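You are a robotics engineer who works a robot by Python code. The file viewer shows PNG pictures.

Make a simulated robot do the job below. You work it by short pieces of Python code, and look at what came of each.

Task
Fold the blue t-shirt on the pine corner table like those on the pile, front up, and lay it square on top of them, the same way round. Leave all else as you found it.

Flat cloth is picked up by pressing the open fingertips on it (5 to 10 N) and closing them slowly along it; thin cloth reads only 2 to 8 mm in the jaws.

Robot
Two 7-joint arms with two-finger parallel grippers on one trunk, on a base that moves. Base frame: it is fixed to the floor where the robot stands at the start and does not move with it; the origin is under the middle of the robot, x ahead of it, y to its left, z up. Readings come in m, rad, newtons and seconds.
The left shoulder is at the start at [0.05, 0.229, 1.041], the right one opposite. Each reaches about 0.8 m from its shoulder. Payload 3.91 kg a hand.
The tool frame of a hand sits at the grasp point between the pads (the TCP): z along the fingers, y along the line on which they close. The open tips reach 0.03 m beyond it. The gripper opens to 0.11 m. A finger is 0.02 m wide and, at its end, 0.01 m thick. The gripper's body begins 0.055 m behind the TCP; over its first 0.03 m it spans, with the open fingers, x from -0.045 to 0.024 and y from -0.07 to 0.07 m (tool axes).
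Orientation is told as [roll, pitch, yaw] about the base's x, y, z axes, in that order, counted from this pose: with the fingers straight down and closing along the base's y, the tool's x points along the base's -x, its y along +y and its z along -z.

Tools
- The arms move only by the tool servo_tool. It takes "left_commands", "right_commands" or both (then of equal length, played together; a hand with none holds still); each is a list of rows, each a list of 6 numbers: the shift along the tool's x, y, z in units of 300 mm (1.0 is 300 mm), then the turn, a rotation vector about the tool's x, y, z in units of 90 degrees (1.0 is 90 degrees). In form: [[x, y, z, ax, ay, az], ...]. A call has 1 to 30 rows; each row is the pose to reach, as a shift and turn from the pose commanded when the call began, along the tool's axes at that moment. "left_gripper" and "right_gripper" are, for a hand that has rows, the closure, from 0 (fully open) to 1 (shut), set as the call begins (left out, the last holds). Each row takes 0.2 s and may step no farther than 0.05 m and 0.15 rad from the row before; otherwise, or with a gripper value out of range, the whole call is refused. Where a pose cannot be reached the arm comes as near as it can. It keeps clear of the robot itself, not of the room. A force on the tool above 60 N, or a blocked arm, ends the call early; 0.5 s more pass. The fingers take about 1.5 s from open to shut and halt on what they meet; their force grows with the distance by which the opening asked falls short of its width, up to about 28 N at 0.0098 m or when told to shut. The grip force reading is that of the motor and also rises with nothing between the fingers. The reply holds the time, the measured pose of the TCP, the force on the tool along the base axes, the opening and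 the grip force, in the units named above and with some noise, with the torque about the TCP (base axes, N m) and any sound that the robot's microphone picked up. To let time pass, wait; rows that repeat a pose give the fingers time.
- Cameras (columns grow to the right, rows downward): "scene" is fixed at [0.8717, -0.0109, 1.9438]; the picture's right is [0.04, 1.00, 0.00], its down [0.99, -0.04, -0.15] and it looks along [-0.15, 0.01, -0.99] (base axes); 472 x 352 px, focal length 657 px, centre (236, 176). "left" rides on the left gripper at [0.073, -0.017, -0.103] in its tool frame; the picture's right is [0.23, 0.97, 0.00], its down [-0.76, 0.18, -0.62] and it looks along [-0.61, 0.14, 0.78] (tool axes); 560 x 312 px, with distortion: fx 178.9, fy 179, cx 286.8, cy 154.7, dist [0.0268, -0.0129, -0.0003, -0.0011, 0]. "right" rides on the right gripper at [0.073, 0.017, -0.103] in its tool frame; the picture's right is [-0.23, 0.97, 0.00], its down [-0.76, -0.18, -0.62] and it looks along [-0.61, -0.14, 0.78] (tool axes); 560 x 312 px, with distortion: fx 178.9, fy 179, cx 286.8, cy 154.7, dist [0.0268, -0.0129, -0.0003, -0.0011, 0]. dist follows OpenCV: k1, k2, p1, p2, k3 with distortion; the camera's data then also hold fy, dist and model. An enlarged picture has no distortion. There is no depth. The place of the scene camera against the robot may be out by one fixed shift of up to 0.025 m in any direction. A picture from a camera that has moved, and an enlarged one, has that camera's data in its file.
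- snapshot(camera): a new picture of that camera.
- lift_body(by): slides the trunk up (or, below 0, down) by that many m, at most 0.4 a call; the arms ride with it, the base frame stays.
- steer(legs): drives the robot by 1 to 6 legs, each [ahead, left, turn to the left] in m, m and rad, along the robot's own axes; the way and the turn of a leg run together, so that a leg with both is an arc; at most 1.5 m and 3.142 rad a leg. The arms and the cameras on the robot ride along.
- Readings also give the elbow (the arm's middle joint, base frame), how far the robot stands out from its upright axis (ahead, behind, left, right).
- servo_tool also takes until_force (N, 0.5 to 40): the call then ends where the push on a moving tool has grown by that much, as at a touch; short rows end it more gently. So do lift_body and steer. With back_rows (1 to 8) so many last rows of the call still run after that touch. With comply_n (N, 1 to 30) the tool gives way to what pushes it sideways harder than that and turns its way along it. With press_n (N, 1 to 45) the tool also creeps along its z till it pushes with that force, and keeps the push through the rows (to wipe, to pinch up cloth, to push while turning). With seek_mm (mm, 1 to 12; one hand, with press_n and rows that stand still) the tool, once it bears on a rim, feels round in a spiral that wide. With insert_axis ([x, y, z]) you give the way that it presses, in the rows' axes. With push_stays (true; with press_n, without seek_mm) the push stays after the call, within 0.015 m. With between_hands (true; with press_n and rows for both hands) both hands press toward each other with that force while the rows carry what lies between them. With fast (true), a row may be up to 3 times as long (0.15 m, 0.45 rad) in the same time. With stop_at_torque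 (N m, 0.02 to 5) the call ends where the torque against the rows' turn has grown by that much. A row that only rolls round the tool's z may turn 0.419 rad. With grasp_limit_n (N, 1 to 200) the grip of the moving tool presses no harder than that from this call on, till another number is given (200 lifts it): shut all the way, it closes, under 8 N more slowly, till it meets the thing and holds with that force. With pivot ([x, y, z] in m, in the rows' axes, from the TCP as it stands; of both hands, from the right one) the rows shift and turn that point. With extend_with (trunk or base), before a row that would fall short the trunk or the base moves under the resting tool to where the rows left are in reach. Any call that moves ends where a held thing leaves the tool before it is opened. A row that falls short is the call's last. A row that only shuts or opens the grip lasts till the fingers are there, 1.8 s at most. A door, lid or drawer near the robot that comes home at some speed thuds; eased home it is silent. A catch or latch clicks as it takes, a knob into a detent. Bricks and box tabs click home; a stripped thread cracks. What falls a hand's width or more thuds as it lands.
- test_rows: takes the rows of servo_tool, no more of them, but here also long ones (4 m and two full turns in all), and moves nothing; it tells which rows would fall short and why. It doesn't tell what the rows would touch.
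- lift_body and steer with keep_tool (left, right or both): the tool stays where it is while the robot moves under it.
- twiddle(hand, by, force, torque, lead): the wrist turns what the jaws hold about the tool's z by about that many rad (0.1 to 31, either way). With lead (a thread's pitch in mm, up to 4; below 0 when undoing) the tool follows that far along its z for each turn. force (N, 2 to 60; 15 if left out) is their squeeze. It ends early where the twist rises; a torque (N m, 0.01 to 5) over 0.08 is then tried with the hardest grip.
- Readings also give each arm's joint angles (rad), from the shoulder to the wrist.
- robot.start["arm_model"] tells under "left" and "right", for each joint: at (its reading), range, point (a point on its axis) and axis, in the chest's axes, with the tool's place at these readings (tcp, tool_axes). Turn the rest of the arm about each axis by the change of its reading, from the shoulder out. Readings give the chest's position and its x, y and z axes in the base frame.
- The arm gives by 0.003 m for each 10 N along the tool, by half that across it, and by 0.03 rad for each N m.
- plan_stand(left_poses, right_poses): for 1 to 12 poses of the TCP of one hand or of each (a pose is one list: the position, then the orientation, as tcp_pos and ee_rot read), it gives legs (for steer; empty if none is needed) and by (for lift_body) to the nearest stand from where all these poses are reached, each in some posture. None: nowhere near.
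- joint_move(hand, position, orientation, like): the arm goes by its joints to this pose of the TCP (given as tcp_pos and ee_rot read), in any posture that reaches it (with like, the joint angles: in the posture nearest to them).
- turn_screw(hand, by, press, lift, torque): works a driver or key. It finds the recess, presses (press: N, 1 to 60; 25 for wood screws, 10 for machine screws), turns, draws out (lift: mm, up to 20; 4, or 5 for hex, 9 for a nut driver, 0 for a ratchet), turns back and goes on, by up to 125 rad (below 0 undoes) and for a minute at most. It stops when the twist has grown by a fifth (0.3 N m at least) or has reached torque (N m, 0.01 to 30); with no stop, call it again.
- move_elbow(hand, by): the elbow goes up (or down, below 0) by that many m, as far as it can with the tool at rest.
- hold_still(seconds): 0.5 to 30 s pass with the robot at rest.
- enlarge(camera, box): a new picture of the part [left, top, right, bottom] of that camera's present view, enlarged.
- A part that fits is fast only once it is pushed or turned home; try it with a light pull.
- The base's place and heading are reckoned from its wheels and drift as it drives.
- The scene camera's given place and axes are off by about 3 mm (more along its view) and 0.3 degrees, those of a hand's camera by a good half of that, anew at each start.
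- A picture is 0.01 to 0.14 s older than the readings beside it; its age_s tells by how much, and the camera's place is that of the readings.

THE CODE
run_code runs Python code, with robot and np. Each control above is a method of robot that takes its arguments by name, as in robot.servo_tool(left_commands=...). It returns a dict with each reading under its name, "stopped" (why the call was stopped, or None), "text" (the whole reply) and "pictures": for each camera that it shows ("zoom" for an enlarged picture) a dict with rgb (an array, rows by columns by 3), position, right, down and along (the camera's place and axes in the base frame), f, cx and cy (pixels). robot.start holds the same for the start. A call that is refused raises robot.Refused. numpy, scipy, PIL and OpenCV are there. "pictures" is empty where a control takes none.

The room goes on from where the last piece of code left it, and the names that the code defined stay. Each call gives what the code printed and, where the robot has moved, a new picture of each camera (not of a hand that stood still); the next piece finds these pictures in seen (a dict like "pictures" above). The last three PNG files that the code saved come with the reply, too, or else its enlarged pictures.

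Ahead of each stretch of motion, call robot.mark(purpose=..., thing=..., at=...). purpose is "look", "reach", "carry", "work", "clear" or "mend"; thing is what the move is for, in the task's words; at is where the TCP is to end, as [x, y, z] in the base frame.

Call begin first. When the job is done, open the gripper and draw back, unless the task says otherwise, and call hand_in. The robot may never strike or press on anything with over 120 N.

Request:
begin()

```text
The code runs in /workdir/runs/start0.
time: 0.0
left_tcp_pos: [0.466, 0.2086, 0.9285]
left_ee_rot: [-0.003, 0.01, -0.002]
left_contact_force: [0.0, 0.0, 0.0]
left_moment: [0.0, 0.0, 0.0]
left_grip_width: 0.1099
left_grasp_force: 0.1
left_joint angles: [1.744, 0.801, -1.557, 1.733, 1.723, -1.691, 0.939]
left_elbow: [0.277, 0.438, 1.0811]
right_tcp_pos: [0.3909, -0.1325, 1.0108]
right_ee_rot: [-0.002, 0.0, 0.007]
right_contact_force: [0.0, 0.0, 0.0]
right_moment: [0.0, 0.0, 0.0]
right_grip_width: 0.1099
right_grasp_force: 0.1
right_joint angles: [2.032, 0.674, -1.595, 1.894, -1.145, 1.705, -1.904]
right_elbow: [0.279, -0.4068, 1.1527]
trunk travel left (down, up): [-0.261, 0.242]
robot x, y, heading: [0.0004, -0.0059, -0.002]
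stands out: [0.52, 0.3, 0.5, 0.47]
chest position: [0.0, 0.0001, 1.0406]
chest axes: [[1.0, 0.0, 0.0], [0.0, 1.0, 0.0], [0.0, 0.0, 1.0]]
at 0 s; pictures: scene, right, left
```

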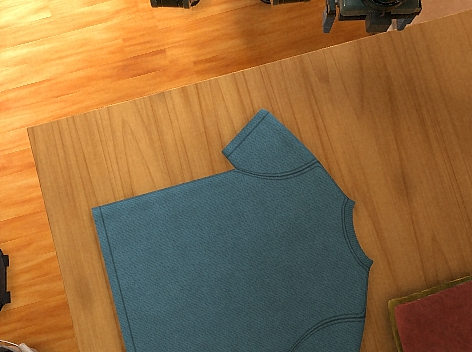

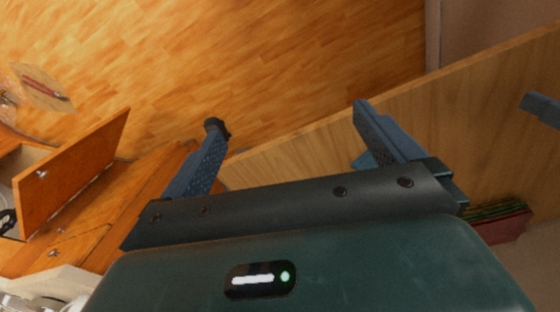

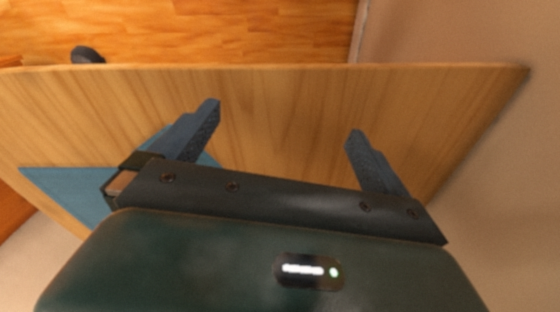

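```python
import pprint
from PIL import Image
s=robot.start
print({k:v for k,v in s.items() if k not in ('pictures','arm_model','text')})
pprint.pprint(s['arm_model'])
for c,p in s['pictures'].items():
    print(c,{k:v for k,v in p.items() if k!='rgb'})
im=Image.fromarray(s['pictures']['scene']['rgb']).resize((1416,1056),Image.LANCZOS); im.save('scene0.png')
r=robot.enlarge(camera='scene',box=[340,240,472,352])
print(r['text'])
z=r['pictures']['zoom']; print(z['rgb'].shape,{k:v for k,v in z.items() if k!='rgb'})
Image.fromarray(z['rgb']).save('z1.png')
```

```text
{'stopped': None, 'time': 0.0, 'left_tcp_pos': [0.466, 0.2086, 0.9285], 'left_ee_rot': [-0.003, 0.01, -0.002], 'left_contact_force': [0.0, 0.0, 0.0], 'left_moment': [0.0, 0.0, 0.0], 'left_grip_width': 0.1099, 'left_grasp_force': 0.1, 'left_joint angles': [1.744, 0.801, -1.557, 1.733, 1.723, -1.691, 0.939], 'left_elbow': [0.277, 0.438, 1.0811], 'right_tcp_pos': [0.3909, -0.1325, 1.0108], 'right_ee_rot': [-0.002, 0.0, 0.007], 'right_contact_force': [0.0, 0.0, 0.0], 'right_moment': [0.0, 0.0, 0.0], 'right_grip_width': 0.1099, 'right_grasp_force': 0.1, 'right_joint angles': [2.032, 0.674, -1.595, 1.894, -1.145, 1.705, -1.904], 'right_elbow': [0.279, -0.4068, 1.1527], 'trunk travel left (down, up)': [-0.261, 0.242], 'robot x, y, heading': [0.0004, -0.0059, -0.002], 'stands out': [0.52, 0.3, 0.5, 0.47], 'chest position': [0.0, 0.0001, 1.0406], 'chest axes': [[1.0, 0.0, 0.0], [0.0, 1.0, 0.0], [0.0, 0.0, 1.0]]}
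{'left': {'at': [1.74446,
                 0.80146,
                 -1.55631,
                 1.73294,
                 1.72299,
                 -1.69175,
                 0.93934],
          'axis': [[0.0, -1.0, 0.0],
                   [-0.1727, 0.0, 0.985],
                   [-0.6851, -0.7184, -0.1202],
                   [0.1829, -0.01, -0.9831],
                   [-0.5852, 0.8024, -0.1171],
                   [-0.8086, -0.5883, 0.0097],
                   [0.01, 0.0027, 0.9999]],
          'point': [[0.05, 0.1646, 0.0],
                    [0.05, 0.229, 0.0],
                    [0.1137, 0.2958, 0.0112],
                    [0.2765, 0.4378, 0.04],
                    [0.3485, 0.3727, 0.0541],
                    [0.4679, 0.209, 0.078],
                    [0.4673, 0.2089, 0.023]],
          'range': [[-1.15192, 2.96706],
                    [-0.40143, 2.56563],
                    [-2.56563, 2.56563],
                    [0.03491, 2.51327],
                    [-2.86234, 2.86234],
                    [-2.00713, 2.00713],
                    [-3.00197, 3.00197]],
          'slides': [False, False, False, False, False, False, False],
          'tcp': [0.466, 0.2085, -0.112],
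          'tool_axes': [[-0.9999, 0.0026, 0.01],
                        [0.0026, 1.0, -0.0028],
                        [-0.01, -0.0027, -0.9999]]},
 'right': {'at': [2.03069,
                  0.67352,
                  -1.59488,
                  1.89333,
                  -1.14563,
                  1.70536,
                  -1.90485],
           'axis': [[0.0, -1.0, 0.0],
                    [0.4439, 0.0, -0.8961],
                    [0.7004, -0.6238, 0.347],
                    [-0.4303, 0.0188, 0.9025],
                    [0.3181, 0.9388, 0.1321],
                    [-0.9471, 0.321, -0.0012],
                    [0.0004, -0.0024, -1.0]],
           'point': [[0.05, -0.1646, 0.0],
                     [0.05, -0.229, 0.0],
                     [0.1151, -0.287, 0.0323],
                     [0.2785, -0.4067, 0.1127],
                     [0.3259, -0.3235, 0.1335],
                     [0.3908, -0.132, 0.1605],
                     [0.3908, -0.1321, 0.1055]],
           'range': [[-1.15192, 2.96706],
                     [-0.40143, 2.56563],
                     [-2.56563, 2.56563],
                     [0.03491, 2.51327],
                     [-2.86234, 2.86234],
                     [-2.00713, 2.00713],
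                     [-3.00197, 3.00197]],
           'slides': [False, False, False, False, False, False, False],
           'tcp': [0.3909, -0.1324, -0.0295],
           'tool_axes': [[-1.0, -0.0072, -0.0004],
                         [-0.0072, 1.0, -0.0024],
                         [0.0004, -0.0024, -1.0]]}}
scene {'position': array([ 0.8717, -0.0109,  1.9438]), 'right': array([0.0399, 0.9992, 0.    ]), 'down': array([ 0.9884, -0.0395, -0.1465]), 'along': array([-0.1463,  0.0058, -0.9892]), 'f': 656.8, 'cx': 236.0, 'cy': 176.0, 'age_s': 0.082}
right {'position': array([ 0.3175, -0.1149,  1.1142]), 'right': array([ 0.2195,  0.9756, -0.002 ]), 'down': array([ 0.7629, -0.1704,  0.6236]), 'along': array([ 0.608 , -0.1384, -0.7818]), 'f': 178.9, 'cx': 286.8, 'cy': 154.7, 'fy': 179.0, 'dist': array([ 0.0268, -0.0129, -0.0003, -0.0011,  0.    ]), 'model': 'radial', 'age_s': 0.029}
left {'position': array([0.3945, 0.1911, 1.0323]), 'right': array([-2.253e-01,  9.743e-01, -1.000e-04]), 'down': array([0.7681, 0.1778, 0.6151]), 'along': array([ 0.5993,  0.1385, -0.7885]), 'f': 178.9, 'cx': 286.8, 'cy': 154.7, 'fy': 179.0, 'dist': array([ 0.0268, -0.0129, -0.0003, -0.0011,  0.    ]), 'model': 'radial', 'age_s': 0.049}
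3.14 times; it has an f, cx and cy of its own
(352, 472, 3) {'position': array([ 0.8717, -0.0109,  1.9438]), 'right': array([0.0399, 0.9992, 0.    ]), 'down': array([ 0.9884, -0.0395, -0.1465]), 'along': array([-0.1463,  0.0058, -0.9892]), 'f': 2064.4, 'cx': -269.7, 'cy': -201.1, 'age_s': 0.082}
at 0 s; pictures: scene0.png, z1.png
```

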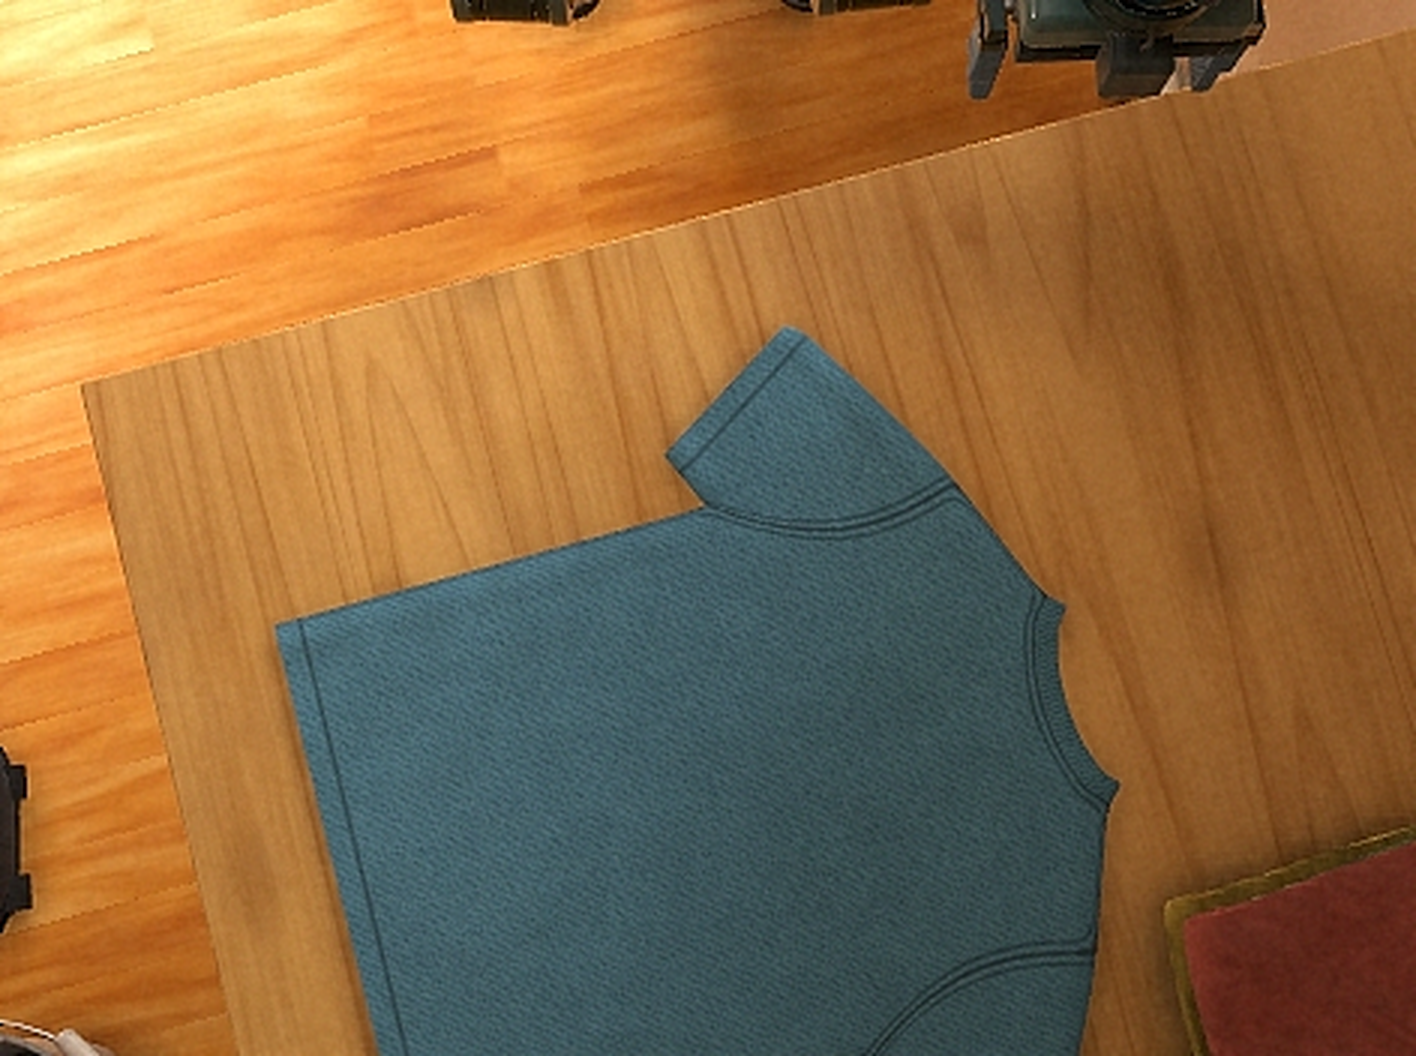

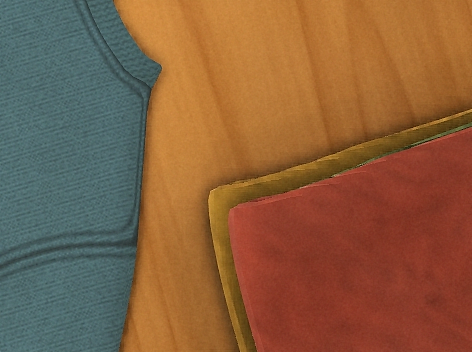

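```python
r=robot.enlarge(camera='scene',box=[300,180,420,290]); Image.fromarray(r['pictures']['zoom']['rgb']).resize((944,704),Image.LANCZOS).save('z1.png')
r=robot.enlarge(camera='right',box=[420,160,560,270]); Image.fromarray(r['pictures']['zoom']['rgb']).resize((1120,624),Image.LANCZOS).save('z2.png')
Image.fromarray(s['pictures']['left']['rgb']).resize((1120,624),Image.LANCZOS).save('z3.png')
```

```text
at 0 s; pictures: z1.png, z2.png, z3.png
```

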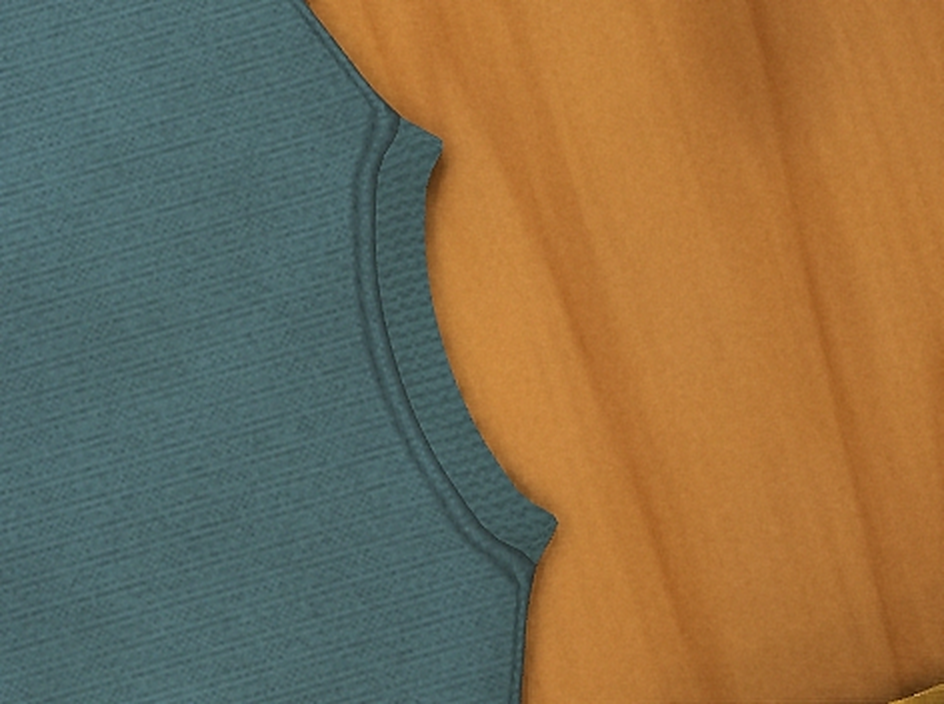

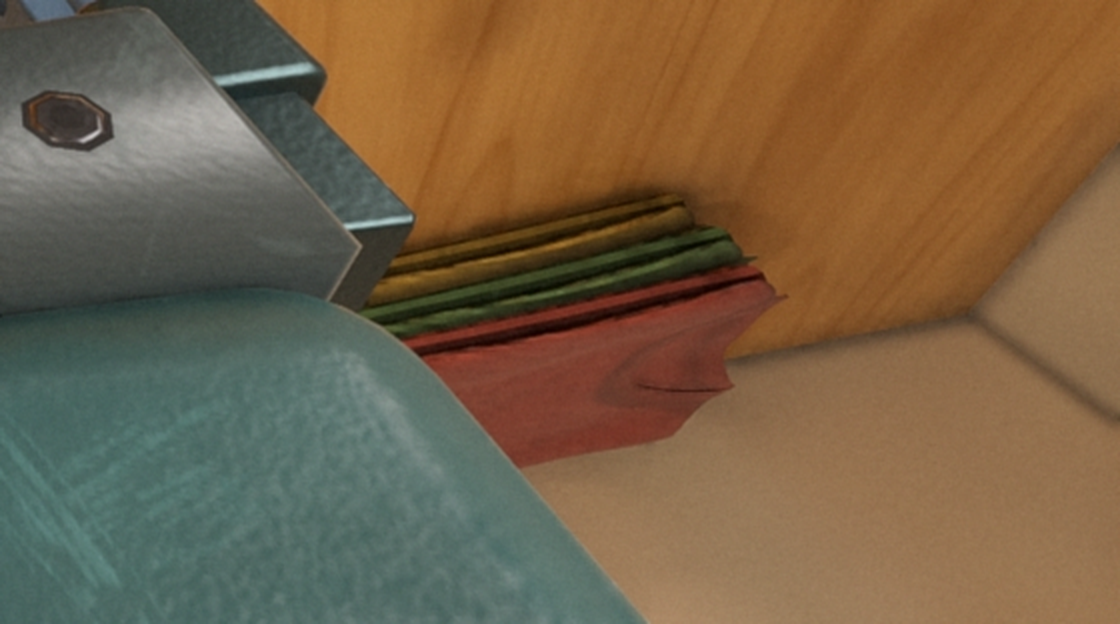

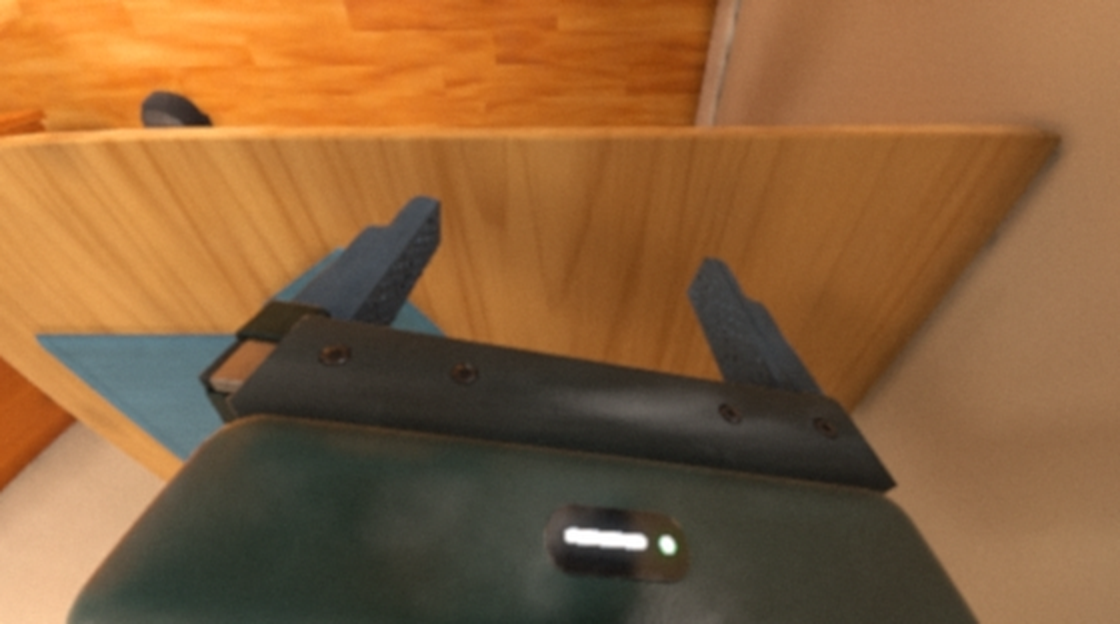

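```python
import cv2
from scipy.spatial.transform import Rotation as Rot
def ray(p,u,v):
    fy=p.get('fy',p['f'])
    if p.get('dist') is not None:
        K=np.array([[p['f'],0,p['cx']],[0,fy,p['cy']],[0,0,1]])
        x,y=cv2.undistortPointsIter(np.array([[[u,v]]],float),K,np.array(p['dist']),None,None,(3,100,1e-9))[0,0]
    else: x,y=(u-p['cx'])/p['f'],(v-p['cy'])/fy
    d=x*np.array(p['right'])+y*np.array(p['down'])+np.array(p['along'])
    return np.array(p['position']),d/np.linalg.norm(d)
def onz(p,u,v,z):
    o,d=ray(p,u,v); return o+d*(z-o[2])/d[2]
def proj(p,P):
    P=np.atleast_2d(P)-np.array(p['position'])
    zc=P@np.array(p['along']); x=P@np.array(p['right'])/zc; y=P@np.array(p['down'])/zc
    if p.get('dist') is not None:
        k1,k2,p1,p2,k3=p['dist']; r2=x*x+y*y; g=1+k1*r2+k2*r2**2+k3*r2**3
        x,y=x*g+2*p1*x*y+p2*(r2+2*x*x), y*g+p1*(r2+2*y*y)+2*p2*x*y
    return np.stack([x*p['f']+p['cx'],y*p.get('fy',p['f'])+p['cy']],-1),zc
def tri(*obs):
    A=np.zeros((3,3));b=np.zeros(3);R=[]
    for p,u,v in obs:
        o,d=ray(p,u,v);M=np.eye(3)-np.outer(d,d);A+=M;b+=M@o;R.append((o,M))
    X=np.linalg.solve(A,b);return X,[round(float(np.linalg.norm(M@(X-o))),4) for o,M in R]
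np.set_printoptions(precision=4,suppress=True,linewidth=150)
P0=s['pictures'];S,L,Rr=P0['scene'],P0['left'],P0['right']
print('hem',tri((S,92,208.5),(L,18.5,167.5)))
print('sleeve',tri((S,263,109),(L,170,124)))
print('tcorner',tri((S,27,127.5),(Rr,217,160)))
ZR=r['pictures']['zoom']; print(ZR['rgb'].shape, ZR['f'],ZR['cx'],ZR['cy'])
Image.fromarray(Rr['rgb']).resize((1680,936),Image.LANCZOS).save('z2.png')
r=robot.enlarge(camera='left',box=[0,100,200,230]); ZL=r['pictures']['zoom'];Image.fromarray(ZL['rgb']).resize((1120,624),Image.LANCZOS).save('z3.png')
```

```text
hem (array([ 0.7446, -0.2663,  0.7709]), [0.0029, 0.0029])
sleeve (array([0.5741, 0.0458, 0.7751]), [0.0053, 0.0053])
tcorner (array([ 0.5885, -0.3847,  0.7342]), [0.0086, 0.0086])
(312, 560, 3) 486.2 -286.4 -14.6
at 0 s; pictures: z2.png, z3.png
```

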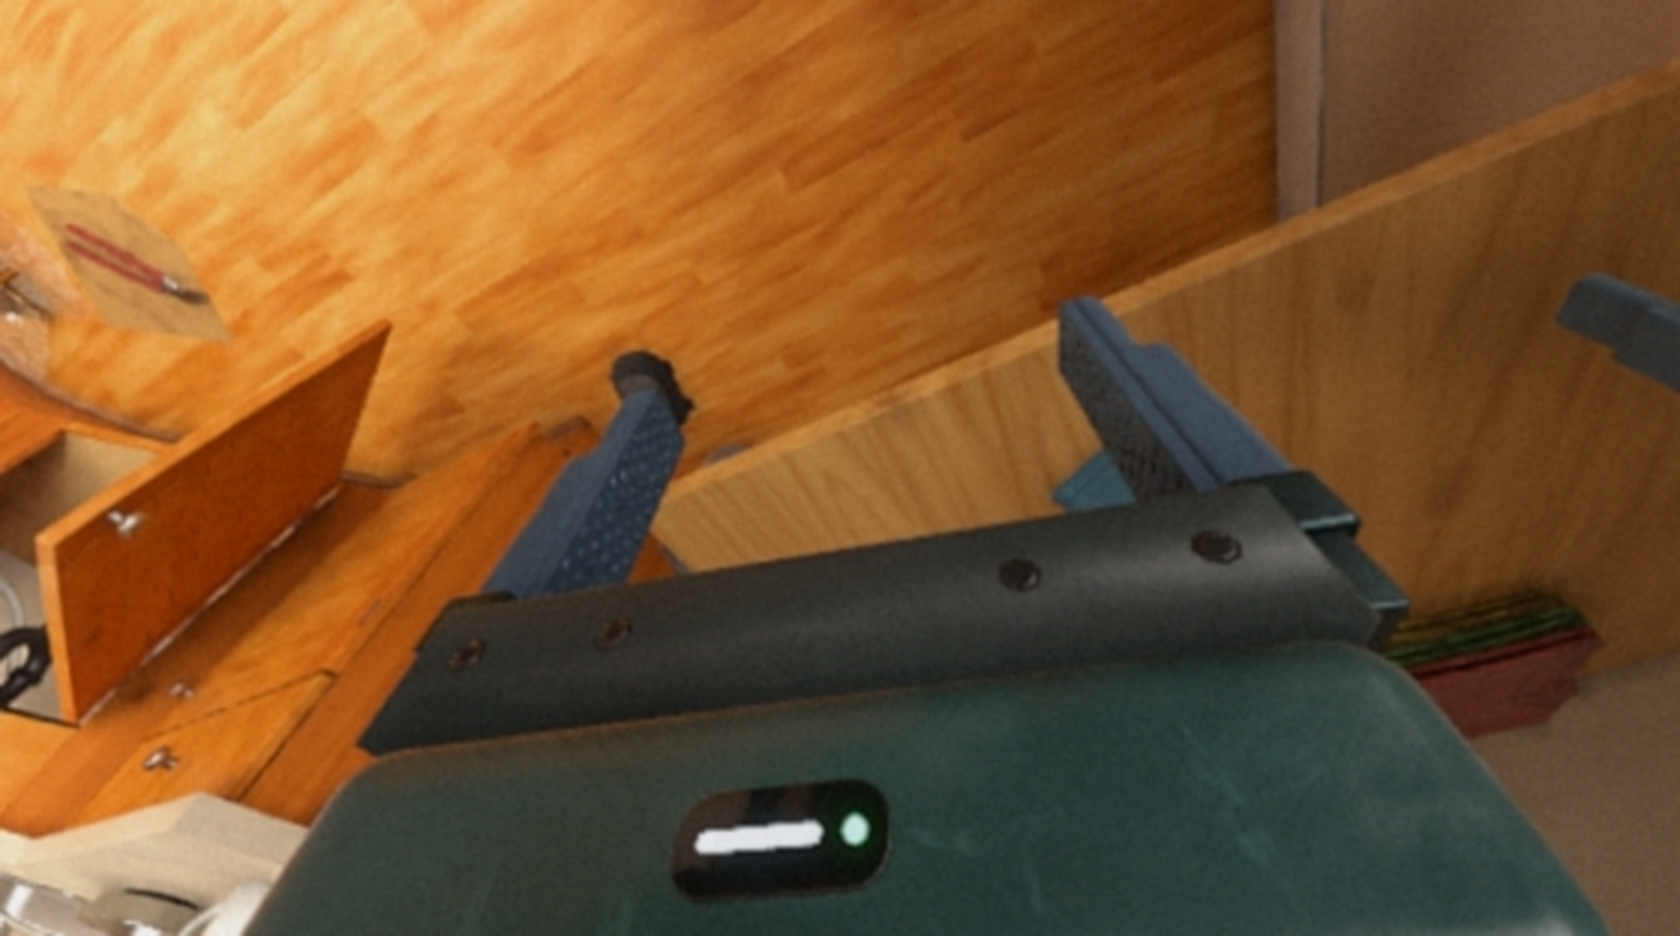

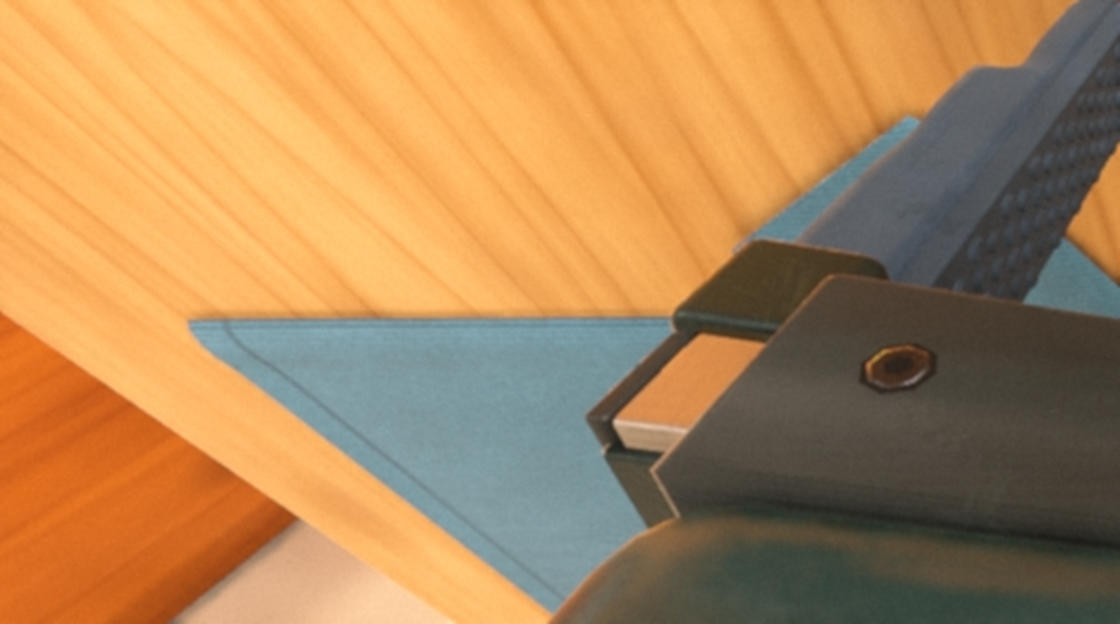

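```python
for zt in (0.755,0.77):
    print('z',zt)
    for n,(u,v) in dict(tc=(81/3,383/3),te=(1416/3,30/3),tl=(243/3,1056/3),hem=(276/3,626/3),hem2=(381/3,1056/3),pit=(704/3,507/3),cuffb=(666/3,455/3),cufft=(790/3,326/3),sh=(955/3,480/3),n1=(1066/3,604/3),n2=(1120/3,783/3),sh2=(1094/3,950/3),py=(1165/3,902/3)).items():
        print(n,onz(S,u-.33,v-.33,zt))
    print('L table corner near wall',onz(L,529,69,zt),'wall pt',onz(L,428,205,zt),'edge',onz(L,280,65,zt), 'edge',onz(L,20,70,zt))
    print('R far corner',onz(ZR,975/2,316/2,zt),'far edge',onz(ZR,730/2,358/2,zt),'side',onz(ZR,1118/2,145/2,zt),'pile yellow',onz(ZR,680/2,195/2,zt),onz(ZR,390/2,260/2,zt))
    print('L hem',onz(ZL,189/2,322/2,zt),'sl',onz(ZL,912/2,117/2,zt), 'R cuffb',onz(Rr,1053/3,495/3,zt))
for zp in (0.80,0.82,0.84):
    print(zp,'red',onz(S,1186/3,917/3,zp),onz(S,1416/3,843/3,zp),onz(S,1212/3,1056/3,zp),'|',onz(ZR,775/2,285/2,zp),onz(ZR,675/2,435/2,zp),onz(ZR,787/2,297/2,zp),onz(ZR,733/2,386/2,zp),onz(ZR,420/2,356/2,zp))
```

```text
z 0.755
tc [ 0.5895 -0.3873  0.755 ]
te [0.3944 0.4565 0.755 ]
tl [ 0.9973 -0.2896  0.755 ]
hem [ 0.7447 -0.2683  0.755 ]
hem2 [ 1.0005 -0.2087  0.755 ]
pit [ 0.6822 -0.0064  0.755 ]
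cuffb [ 0.649  -0.0284  0.755 ]
cufft [0.5709 0.0513 0.755 ]
sh [0.6716 0.1478 0.755 ]
n1 [0.7505 0.2106 0.755 ]
n2 [0.8592 0.2357 0.755 ]
sh2 [0.9564 0.2135 0.755 ]
py [0.9302 0.2575 0.755 ]
L table corner near wall [0.3752 0.5438 0.755 ] wall pt [0.6806 0.6177 0.755 ] edge [0.4516 0.1945 0.755 ] edge [ 0.541  -0.1705  0.755 ]
R far corner [1.1003 0.748  0.755 ] far edge [1.1254 0.6226 0.755 ] side [0.9182 0.6997 0.755 ] pile yellow [0.9156 0.4903 0.755 ] [0.9492 0.3515 0.755 ]
L hem [ 0.7657 -0.2994  0.755 ] sl [0.5845 0.0306 0.755 ] R cuffb [ 0.6689 -0.0181  0.755 ]
z 0.77
tc [ 0.5931 -0.3825  0.77  ]
te [0.4004 0.4506 0.77  ]
tl [ 0.9957 -0.2861  0.77  ]
hem [ 0.7464 -0.265   0.77  ]
hem2 [ 0.9989 -0.2062  0.77  ]
pit [ 0.6846 -0.0065  0.77  ]
cuffb [ 0.6518 -0.0282  0.77  ]
cufft [0.5747 0.0505 0.77  ]
sh [0.6741 0.1458 0.77  ]
n1 [0.752  0.2078 0.77  ]
n2 [0.8594 0.2326 0.77  ]
sh2 [0.9553 0.2106 0.77  ]
py [0.9295 0.2541 0.77  ]
L table corner near wall [0.3763 0.5247 0.77  ] wall pt [0.6651 0.5946 0.77  ] edge [0.4485 0.1943 0.77  ] edge [ 0.5331 -0.1509  0.77  ]
R far corner [1.0676 0.712  0.77  ] far edge [1.0916 0.5918 0.77  ] side [0.8931 0.6656 0.77  ] pile yellow [0.8906 0.465  0.77  ] [0.9228 0.332  0.77  ]
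L hem [ 0.7456 -0.2728  0.77  ] sl [0.5742 0.0393 0.77  ] R cuffb [ 0.6542 -0.0222  0.77  ]
0.8 red [0.9374 0.2592 0.8   ] [0.9011 0.3941 0.8   ] [1.0149 0.268  0.8   ] | [0.9419 0.5095 0.8   ] [1.127  0.5515 0.8   ] [0.9569 0.5233 0.8   ] [1.0624 0.5514 0.8   ] [0.9814 0.3476 0.8   ]
0.82 red [0.9363 0.2545 0.82  ] [0.9006 0.387  0.82  ] [1.0124 0.2631 0.82  ] | [0.9022 0.4698 0.82  ] [1.0755 0.5091 0.82  ] [0.9162 0.4827 0.82  ] [1.0149 0.509  0.82  ] [0.9392 0.3181 0.82  ]
0.84 red [0.9351 0.2497 0.84  ] [0.9001 0.3799 0.84  ] [1.0099 0.2583 0.84  ] | [0.8624 0.43   0.84  ] [1.0239 0.4666 0.84  ] [0.8755 0.442  0.84  ] [0.9675 0.4666 0.84  ] [0.8969 0.2887 0.84  ]
at 0 s; pictures: none, as the robot has not moved
```

```python
TH=np.radians(13.1); EA=np.array([-np.sin(TH),np.cos(TH),0]); EB=np.array([np.cos(TH),np.sin(TH),0]); O=np.array([0.593,-0.3825,0])
def W(a,b,z): return O+a*EA+b*EB+np.array([0,0,z])
def T(P): P=np.array(P); return np.array([(P-O)@EA,(P-O)@EB,P[2]])
R0=np.diag([-1.,1,-1])
def Rof(rpy): return Rot.from_euler('xyz',rpy).as_matrix()@R0
def rpyof(R): return Rot.from_matrix(R@R0.T).as_euler('xyz')
print(Rof(s['left_ee_rot']))
for b in (0.3,0.45,0.55,0.65):
  for pitch in (0,-0.6):
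    try:
        r=robot.plan_stand(left_poses=[list(W(0.66,b,0.85))+[0,pitch,TH]])
        print(b,pitch,r['text'])
    except Exception as e: print(e)
# room from right cam
for n,(u,v,z) in dict(cab_corner=(535,425,0.0),door_bottom=(388,322,0.08),black=(645,375,0.05),skirt=(1278,100,0),skirt2=(1280,215,0),grey=(720,455,0),paper=(130,260,0)).items():
    print(n,T(onz(Rr,u/3,v/3,z)))
print('scene black',T(onz(S,5,275,0.05)),T(onz(S,15,347,0.1)))
print('robot',T([0,0,0]))
```

```text
[[-0.9999  0.002  -0.01  ]
 [ 0.002   1.     -0.003 ]
 [ 0.01   -0.003  -0.9999]]
0.3 0 legs: [[0.225, 0.0, 0.0]]
by: 0.0
0.3 -0.6 legs: [[0.15, 0.0, 0.0]]
by: 0.0
0.45 0 legs: [[0.3, 0.0, 0.0], [0.0, 0.0, -0.262]]
by: 0.0
0.45 -0.6 legs: [[0.3, 0.0, 0.0]]
by: 0.0
0.55 0 legs: [[0.225, 0.15, 0.0], [0.0, 0.0, -1.047]]
by: 0.0
0.55 -0.6 legs: [[0.3, 0.0, 0.0], [0.0, 0.0, -0.262]]
by: 0.0
0.65 0 legs: None
by: None
0.65 -0.6 legs: [[0.225, 0.15, 0.0], [0.0, 0.0, -1.047]]
by: 0.0
cab_corner [-0.7414  0.1284  0.    ]
door_bottom [-0.735  -0.2068  0.08  ]
black [-0.3704  0.1187  0.05  ]
skirt [0.9236 0.1858 0.    ]
skirt2 [0.9268 0.391  0.    ]
grey [-0.3831  0.4051  0.    ]
paper [-1.1719 -0.5288  0.    ]
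scene black [-0.3377  0.1857  0.05  ] [-0.3365  0.3877  0.1   ]
robot [ 0.507  -0.4909  0.    ]
at 0 s; pictures: scene
```

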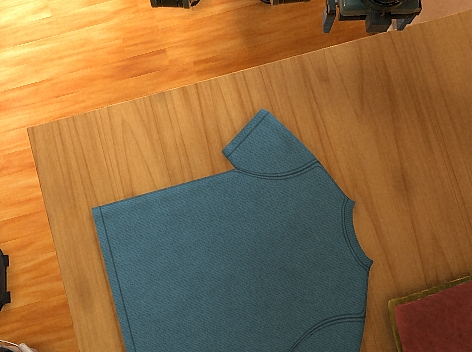

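```python
ZT=0.768
st=dict(s)
def upd(r):
    global st
    for k,v in r.items():
        if k not in('pictures','text'): st[k]=v
    return r
def show(r=None):
    r=r or st
    o=[f"t={r.get('time')} stopped={r.get('stopped')}"]
    for h in('left','right'):
        if h+'_tcp_pos' in r:
            o.append(f"{h}: T={T(r[h+'_tcp_pos'])} rot={r[h+'_ee_rot']} F={r.get(h+'_contact_force')} w={r.get(h+'_grip_width')} g={r.get(h+'_grasp_force')} q={r.get(h+'_joint angles')} elb={T(r[h+'_elbow']) if h+'_elbow' in r else None}")
    if 'robot x, y, heading' in r:
        x,y,hd=r['robot x, y, heading']; o.append(f"base {T([x,y,0])[:2]} hd={np.degrees(hd-TH):.1f} chest z={r['chest position'][2]} out={r.get('stands out')}")
    print('\n'.join(o))
def leg_to(a,b,hd_deg):
    x,y,h=st['robot x, y, heading']; P=W(a,b,0)[:2]-[x,y]; th=TH+np.radians(hd_deg)-h
    c,s_=np.cos(h+th/2),np.sin(h+th/2); k=1 if abs(th)<1e-6 else (th/2)/np.sin(th/2)
    return [float(k*(c*P[0]+s_*P[1])),float(k*(-s_*P[0]+c*P[1])),float(th)]
lg=leg_to(0.28,-0.24,0);print(lg)
robot.mark(purpose='reach',thing='blue t-shirt',at=list(W(0.40,0.11,0.80)))
r=upd(robot.steer(legs=[lg])); print(r['text']); show()
```

```text
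[0.2762025389961899, -0.1910920939242601, 0.23063813201125716]
time: 2.4
left_tcp_pos: [0.7057, 0.1451, 0.9285]
left_ee_rot: [-0.003, 0.011, 0.224]
left_contact_force: [-0.1, 0.0, 0.1]
left_moment: [-0.01, -0.01, 0.0]
left_grip_width: 0.1099
left_grasp_force: 0.0
left_joint angles: [1.744, 0.801, -1.557, 1.733, 1.723, -1.693, 0.939]
left_elbow: [0.47, 0.3261, 1.0811]
right_tcp_pos: [0.7086, -0.2039, 1.0111]
right_ee_rot: [-0.002, 0.0, 0.232]
right_contact_force: [-0.1, -0.2, -0.2]
right_moment: [0.04, -0.01, 0.0]
right_grip_width: 0.1099
right_grasp_force: 0.1
right_joint angles: [2.03, 0.674, -1.595, 1.894, -1.145, 1.705, -1.904]
right_elbow: [0.6609, -0.4959, 1.1528]
trunk travel left (down, up): [-0.261, 0.242]
robot x, y, heading: [0.2981, -0.1616, 0.225]
stands out: [0.52, 0.3, 0.5, 0.47]
chest position: [0.2982, -0.1622, 1.0404]
chest axes: [[0.9746, 0.2238, 0.0003], [-0.2238, 0.9746, -0.0001], [-0.0004, 0.0, 1.0]]
t=2.4 stopped=None
left: T=[0.4883 0.2293 0.9285] rot=[-0.003, 0.011, 0.224] F=[-0.1, 0.0, 0.1] w=0.1099 g=0.0 q=[1.744, 0.801, -1.557, 1.733, 1.723, -1.693, 0.939] elb=[0.718  0.0408 1.0811]
right: T=[0.1478 0.1531 1.0111] rot=[-0.002, 0.0, 0.232] F=[-0.1, -0.2, -0.2] w=0.1099 g=0.1 q=[2.03, 0.674, -1.595, 1.894, -1.145, 1.705, -1.904] elb=[-0.1258  0.0404  1.1528]
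base [ 0.282  -0.2372] hd=-0.2 chest z=1.0404 out=[0.52, 0.3, 0.5, 0.47]
at 2 s; pictures: scene, right, left
```

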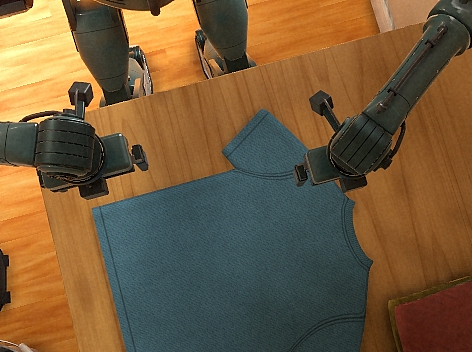

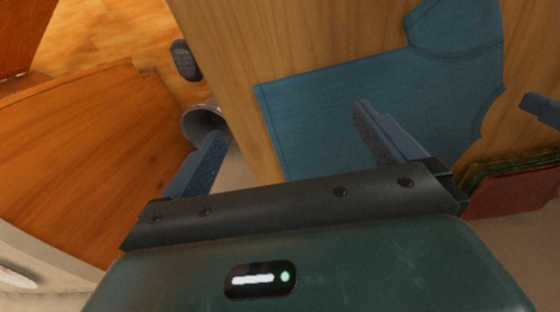

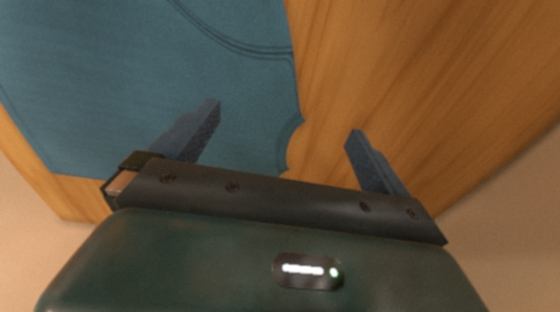

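```python
P1=dict(seen)
def zoom(cam,box,name,k=2):
    z=robot.enlarge(camera=cam,box=box)['pictures']['zoom']; h,w=z['rgb'].shape[:2]
    Image.fromarray(z['rgb']).resize((w*k,h*k),Image.LANCZOS).save(name); return z
Za=zoom('scene',[60,0,280,130],'z1.png')
Zb=zoom('right',[440,125,560,235],'z2.png')
Zc=zoom('right',[240,0,530,190],'z3.png')
```

```text
at 2 s; pictures: z1.png, z2.png, z3.png
```

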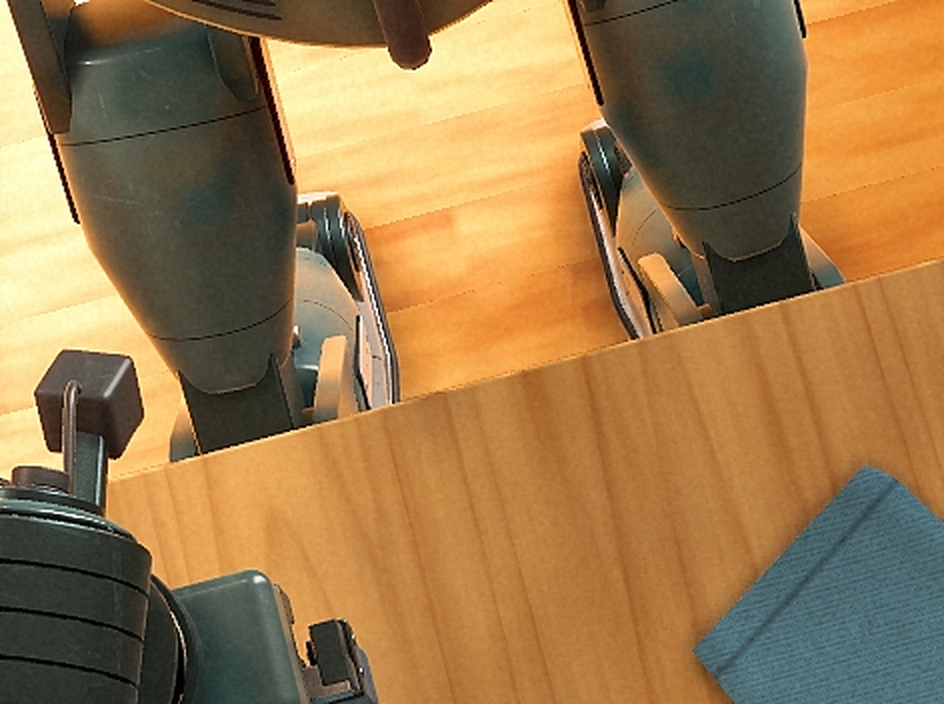

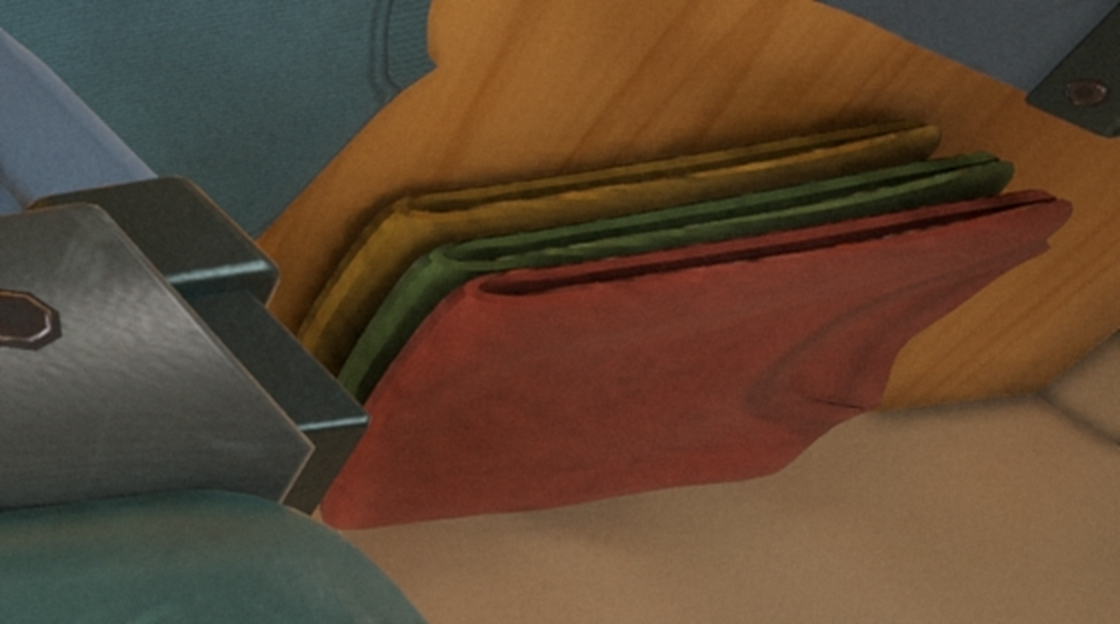

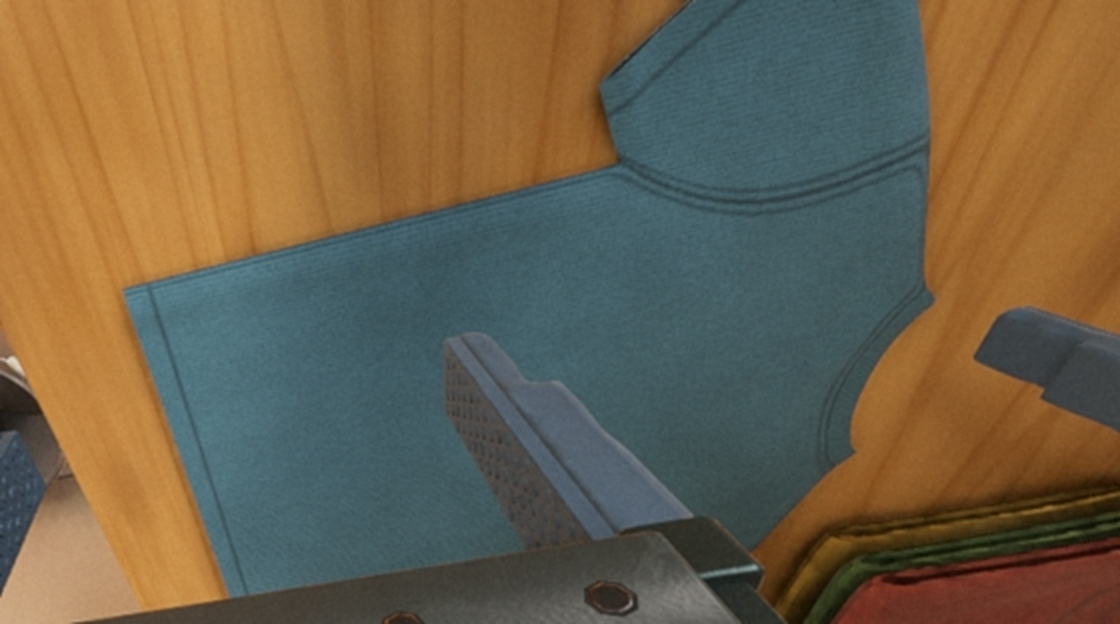

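```python
L1,R1,S1=P1['left'],P1['right'],P1['scene']
def h(z,u,v,k=2): return (z,u/k-0.25,v/k-0.25)
print('hem',tri(h(Zc,124,290),(ZL,189/2,322/2)), tri(h(Zc,124,290),(S,91.7,208.3)))
print('pit',tri(h(Zc,618,162),(S,234.3,168.7)),'cuffb',tri(h(Zc,600,85),(S,221.7,151.3)))
print('n1',tri(h(Zc,934,298),(L1,305,121)),tri(h(Zc,934,298),(S,355,201)))
print('red corner',tri(h(Zb,474,280),(S,395,305.3)))
print('red far collar tip',tri(h(Zb,880,409),h(ZR,733,386)),'far sh',tri(h(Zb,780,472),h(ZR,675,435)),'near sh',tri(h(Zb,1072,207),h(ZR,778,290)))
for zp in (0.815,0.825,0.835):
    print(zp,[T(onz(*h(Zb,u,v),zp))[:2] for u,v in [(470,285),(1072,207),(1048,243),(880,409),(780,472),(325,525)]])
    print('   scene',[T(onz(S,u/3-.33,v/3-.33,zp))[:2] for u,v in [(1186,917),(1416,843),(1212,1056)]])
for zt in (0.762,0.77):
    print('R',zt,[T(onz(*h(Zc,u,v),zt))[:2] for u,v in [(124,290),(618,162),(600,85),(930,140),(934,298),(856,452)]])
    print('S',zt,[T(onz(S,u/3-.33,v/3-.33,zt))[:2] for u,v in [(276,626),(704,507),(666,455),(955,480),(1066,604),(1120,783),(790,326),(381,1056)]])
    print('L',zt,[T(onz(L1,u,v,zt))[:2] for u,v in [(52,173),(294,52),(305,121),(288,169),(62,219)]])
print('yellow',T(onz(*h(Zb,395,200),0.772)),T(onz(*h(Zb,925,122),0.772)),'corner',T(onz(*h(Zb,1040,393),0.768)))
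```

```text
hem (array([ 0.7417, -0.2667,  0.7734]), [0.0006, 0.0006]) (array([ 0.7456, -0.2675,  0.7627]), [0.0009, 0.0009])
pit (array([ 0.6809, -0.0049,  0.767 ]), [0.0036, 0.0036]) cuffb (array([ 0.6484, -0.027 ,  0.7674]), [0.0031, 0.0031])
n1 (array([0.7415, 0.1925, 0.7856]), [0.0009, 0.0009]) (array([0.7487, 0.2093, 0.7695]), [0.0035, 0.0035])
red corner (array([0.9309, 0.2576, 0.8194]), [0.0059, 0.0059])
red far collar tip (array([1.0035, 0.4988, 0.8247]), [0.0002, 0.0002]) far sh (array([1.0448, 0.4836, 0.831 ]), [0.0006, 0.0006]) near sh (array([0.8753, 0.441 , 0.8335]), [0.0025, 0.0025])
0.815 [array([0.5574, 0.4798]), array([0.77 , 0.483]), array([0.7765, 0.5044]), array([0.7858, 0.6172]), array([0.7723, 0.6665]), array([0.5647, 0.6695])]
   scene [array([0.5433, 0.4786]), array([0.6811, 0.4739]), array([0.5345, 0.5551])]
0.825 [array([0.5443, 0.4665]), array([0.7498, 0.4695]), array([0.7561, 0.4903]), array([0.7651, 0.5993]), array([0.752 , 0.6469]), array([0.5513, 0.6498])]
   scene [array([0.5411, 0.4775]), array([0.6777, 0.4728]), array([0.5324, 0.5533])]
0.835 [array([0.5312, 0.4531]), array([0.7296, 0.4561]), array([0.7357, 0.4761]), array([0.7444, 0.5814]), array([0.7317, 0.6273]), array([0.538 , 0.6301])]
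   scene [array([0.5389, 0.4764]), array([0.6743, 0.4718]), array([0.5303, 0.5515])]
R 0.762 [array([0.0764, 0.1748]), array([0.353 , 0.1698]), array([0.3383, 0.1329]), array([0.5082, 0.1951]), array([0.552 , 0.2878]), array([0.5541, 0.4011])]
S 0.762 [array([0.0782, 0.1748]), array([0.3458, 0.1732]), array([0.332 , 0.1361]), array([0.4975, 0.1977]), array([0.5405, 0.2882]), array([0.5404, 0.3992]), array([0.4267, 0.0784]), array([0.0782, 0.4358])]
L 0.762 [array([0.0577, 0.5177]), array([0.4891, 0.1942]), array([0.5317, 0.2873]), array([0.5285, 0.3992]), array([-0.0088,  0.7033])]
R 0.77 [array([0.0784, 0.1726]), array([0.3488, 0.1677]), array([0.3344, 0.1317]), array([0.5005, 0.1925]), array([0.5432, 0.2831]), array([0.5453, 0.3938])]
S 0.77 [array([0.0797, 0.176 ]), array([0.3455, 0.1744]), array([0.3317, 0.1376]), array([0.4961, 0.1987]), array([0.5389, 0.2887]), array([0.5387, 0.3989]), array([0.4259, 0.0803]), array([0.0797, 0.4353])]
L 0.77 [array([0.0699, 0.5071]), array([0.4886, 0.1931]), array([0.5299, 0.2834]), array([0.5268, 0.392 ]), array([0.0053, 0.6872])]
yellow [0.5559 0.4684 0.772 ] [0.757  0.4693 0.772 ] corner [0.9579 0.7043 0.768 ]
at 2 s; pictures: none, as the robot has not moved
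```

```python
from scipy.spatial.transform import Slerp
def Rt(yaw=0,pitch=0,roll=0):
    # yaw about z (deg, table frame), then pitch: tips swing to +b ; roll: tips swing to +a
    R=Rot.from_rotvec(np.array([0,0,1])*(TH+np.radians(yaw))).as_matrix()@R0
    R=Rot.from_rotvec(-EA*np.radians(pitch)).as_matrix()@R
    R=Rot.from_rotvec(EB*np.radians(roll)).as_matrix()@R
    return R
def cur(hand): return np.array(st[hand+'_tcp_pos']),Rof(st[hand+'_ee_rot'])
def rows_of(hand,poses,ref=None):
    p0,Rc=ref or cur(hand); out=[]
    for p,R in poses:
        out.append([float(x) for x in np.r_[Rc.T@(p-p0)/0.3, Rot.from_matrix(Rc.T@R).as_rotvec()/(np.pi/2)]])
    return out
def ease(n,k=0.6):
    t=np.arange(1,n+1)/n; return (1-k)*t+k*(0.5-0.5*np.cos(np.pi*t))
def path(hand,wps,n,k=0.6,ref=None,smooth=True):
    from scipy.interpolate import PchipInterpolator
    pts=[ref or cur(hand)]+list(wps)
    P=np.array([p for p,_ in pts]); Rs=Rot.from_matrix([R for _,R in pts])
    d=np.maximum(np.linalg.norm(np.diff(P,axis=0),axis=1)/0.05,(Rs[:-1].inv()*Rs[1:]).magnitude()/0.15)+1e-6
    u=np.r_[0,np.cumsum(d)]; u/=u[-1]; t=np.clip(ease(n,k),0,1)
    Pi=PchipInterpolator(u,P)(t) if smooth else np.array([np.interp(t,u,P[:,i]) for i in range(3)]).T
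    return list(zip(Pi,Slerp(u,Rs)(t).as_matrix()))
def chk(rows):
    a=np.vstack([np.zeros(6),rows]); Rr_=Rot.from_rotvec(a[:,3:]*np.pi/2)
    return round(float(np.linalg.norm(np.diff(a[:,:3],axis=0),axis=1).max()*0.3),4), round(float((Rr_[:-1].inv()*Rr_[1:]).magnitude().max()),3)
def go(L=None,R=None,lg=None,rg=None,test=False,refL=None,refR=None,**kw):
    a={}
    if L is not None: a['left_commands']=rows_of('left',L,refL)
    if R is not None: a['right_commands']=rows_of('right',R,refR)
    if test:
        print([chk(v) for v in a.values()]); r=robot.test_rows(**a); print(r['text']); return r
    if lg is not None: a['left_gripper']=float(np.clip(1-lg/0.11,0,1))
    if rg is not None: a['right_gripper']=float(np.clip(1-rg/0.11,0,1))
    r=upd(robot.servo_tool(**a,**kw)); return r
print(Rt(0,30)[:,2]@EB, Rt(0,0,30)[:,2]@EA)
pl=path('left',[(W(0.42,0.121,0.83),Rt(-90))],14,k=0.4)
pr=path('right',[(W(0.097,0.203,0.83),Rt(-90))],14,k=0.4)
go(pl,pr,test=True);
```

```text
0.5 0.5
[(0.0141, 0.137), (0.017, 0.138)]
every row is in reach
at 2 s; pictures: scene
```

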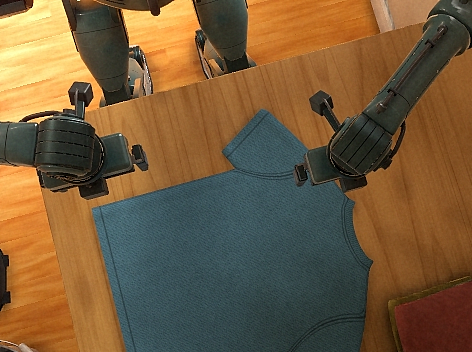

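```python
robot.mark(purpose='reach',thing='near sleeve and hem corner of the blue t-shirt',at=list(W(0.42,0.121,0.80)))
r=go(pl,pr,lg=0.044,rg=0.042); show()
```

```text
t=5.6 stopped=None
left: T=[0.4199 0.1216 0.8297] rot=[-0.002, -0.002, -1.344] F=[0.4, 0.1, -0.1] w=0.0444 g=0.1 q=[1.546, 0.777, -1.616, 2.168, 1.524, -1.525, -0.176] elb=[0.7117 0.0495 1.034 ]
right: T=[0.097  0.204  0.8297] rot=[0.004, -0.003, -1.346] F=[-0.3, 0.2, -0.1] w=0.0422 g=0.1 q=[1.796, 0.763, -1.92, 1.873, -1.473, 1.342, -0.499] elb=[-0.1496  0.0453  1.0861]
base [ 0.279  -0.2344] hd=-0.3 chest z=1.04 out=[0.5, 0.3, 0.49, 0.5]
at 6 s; pictures: scene, right, left
```

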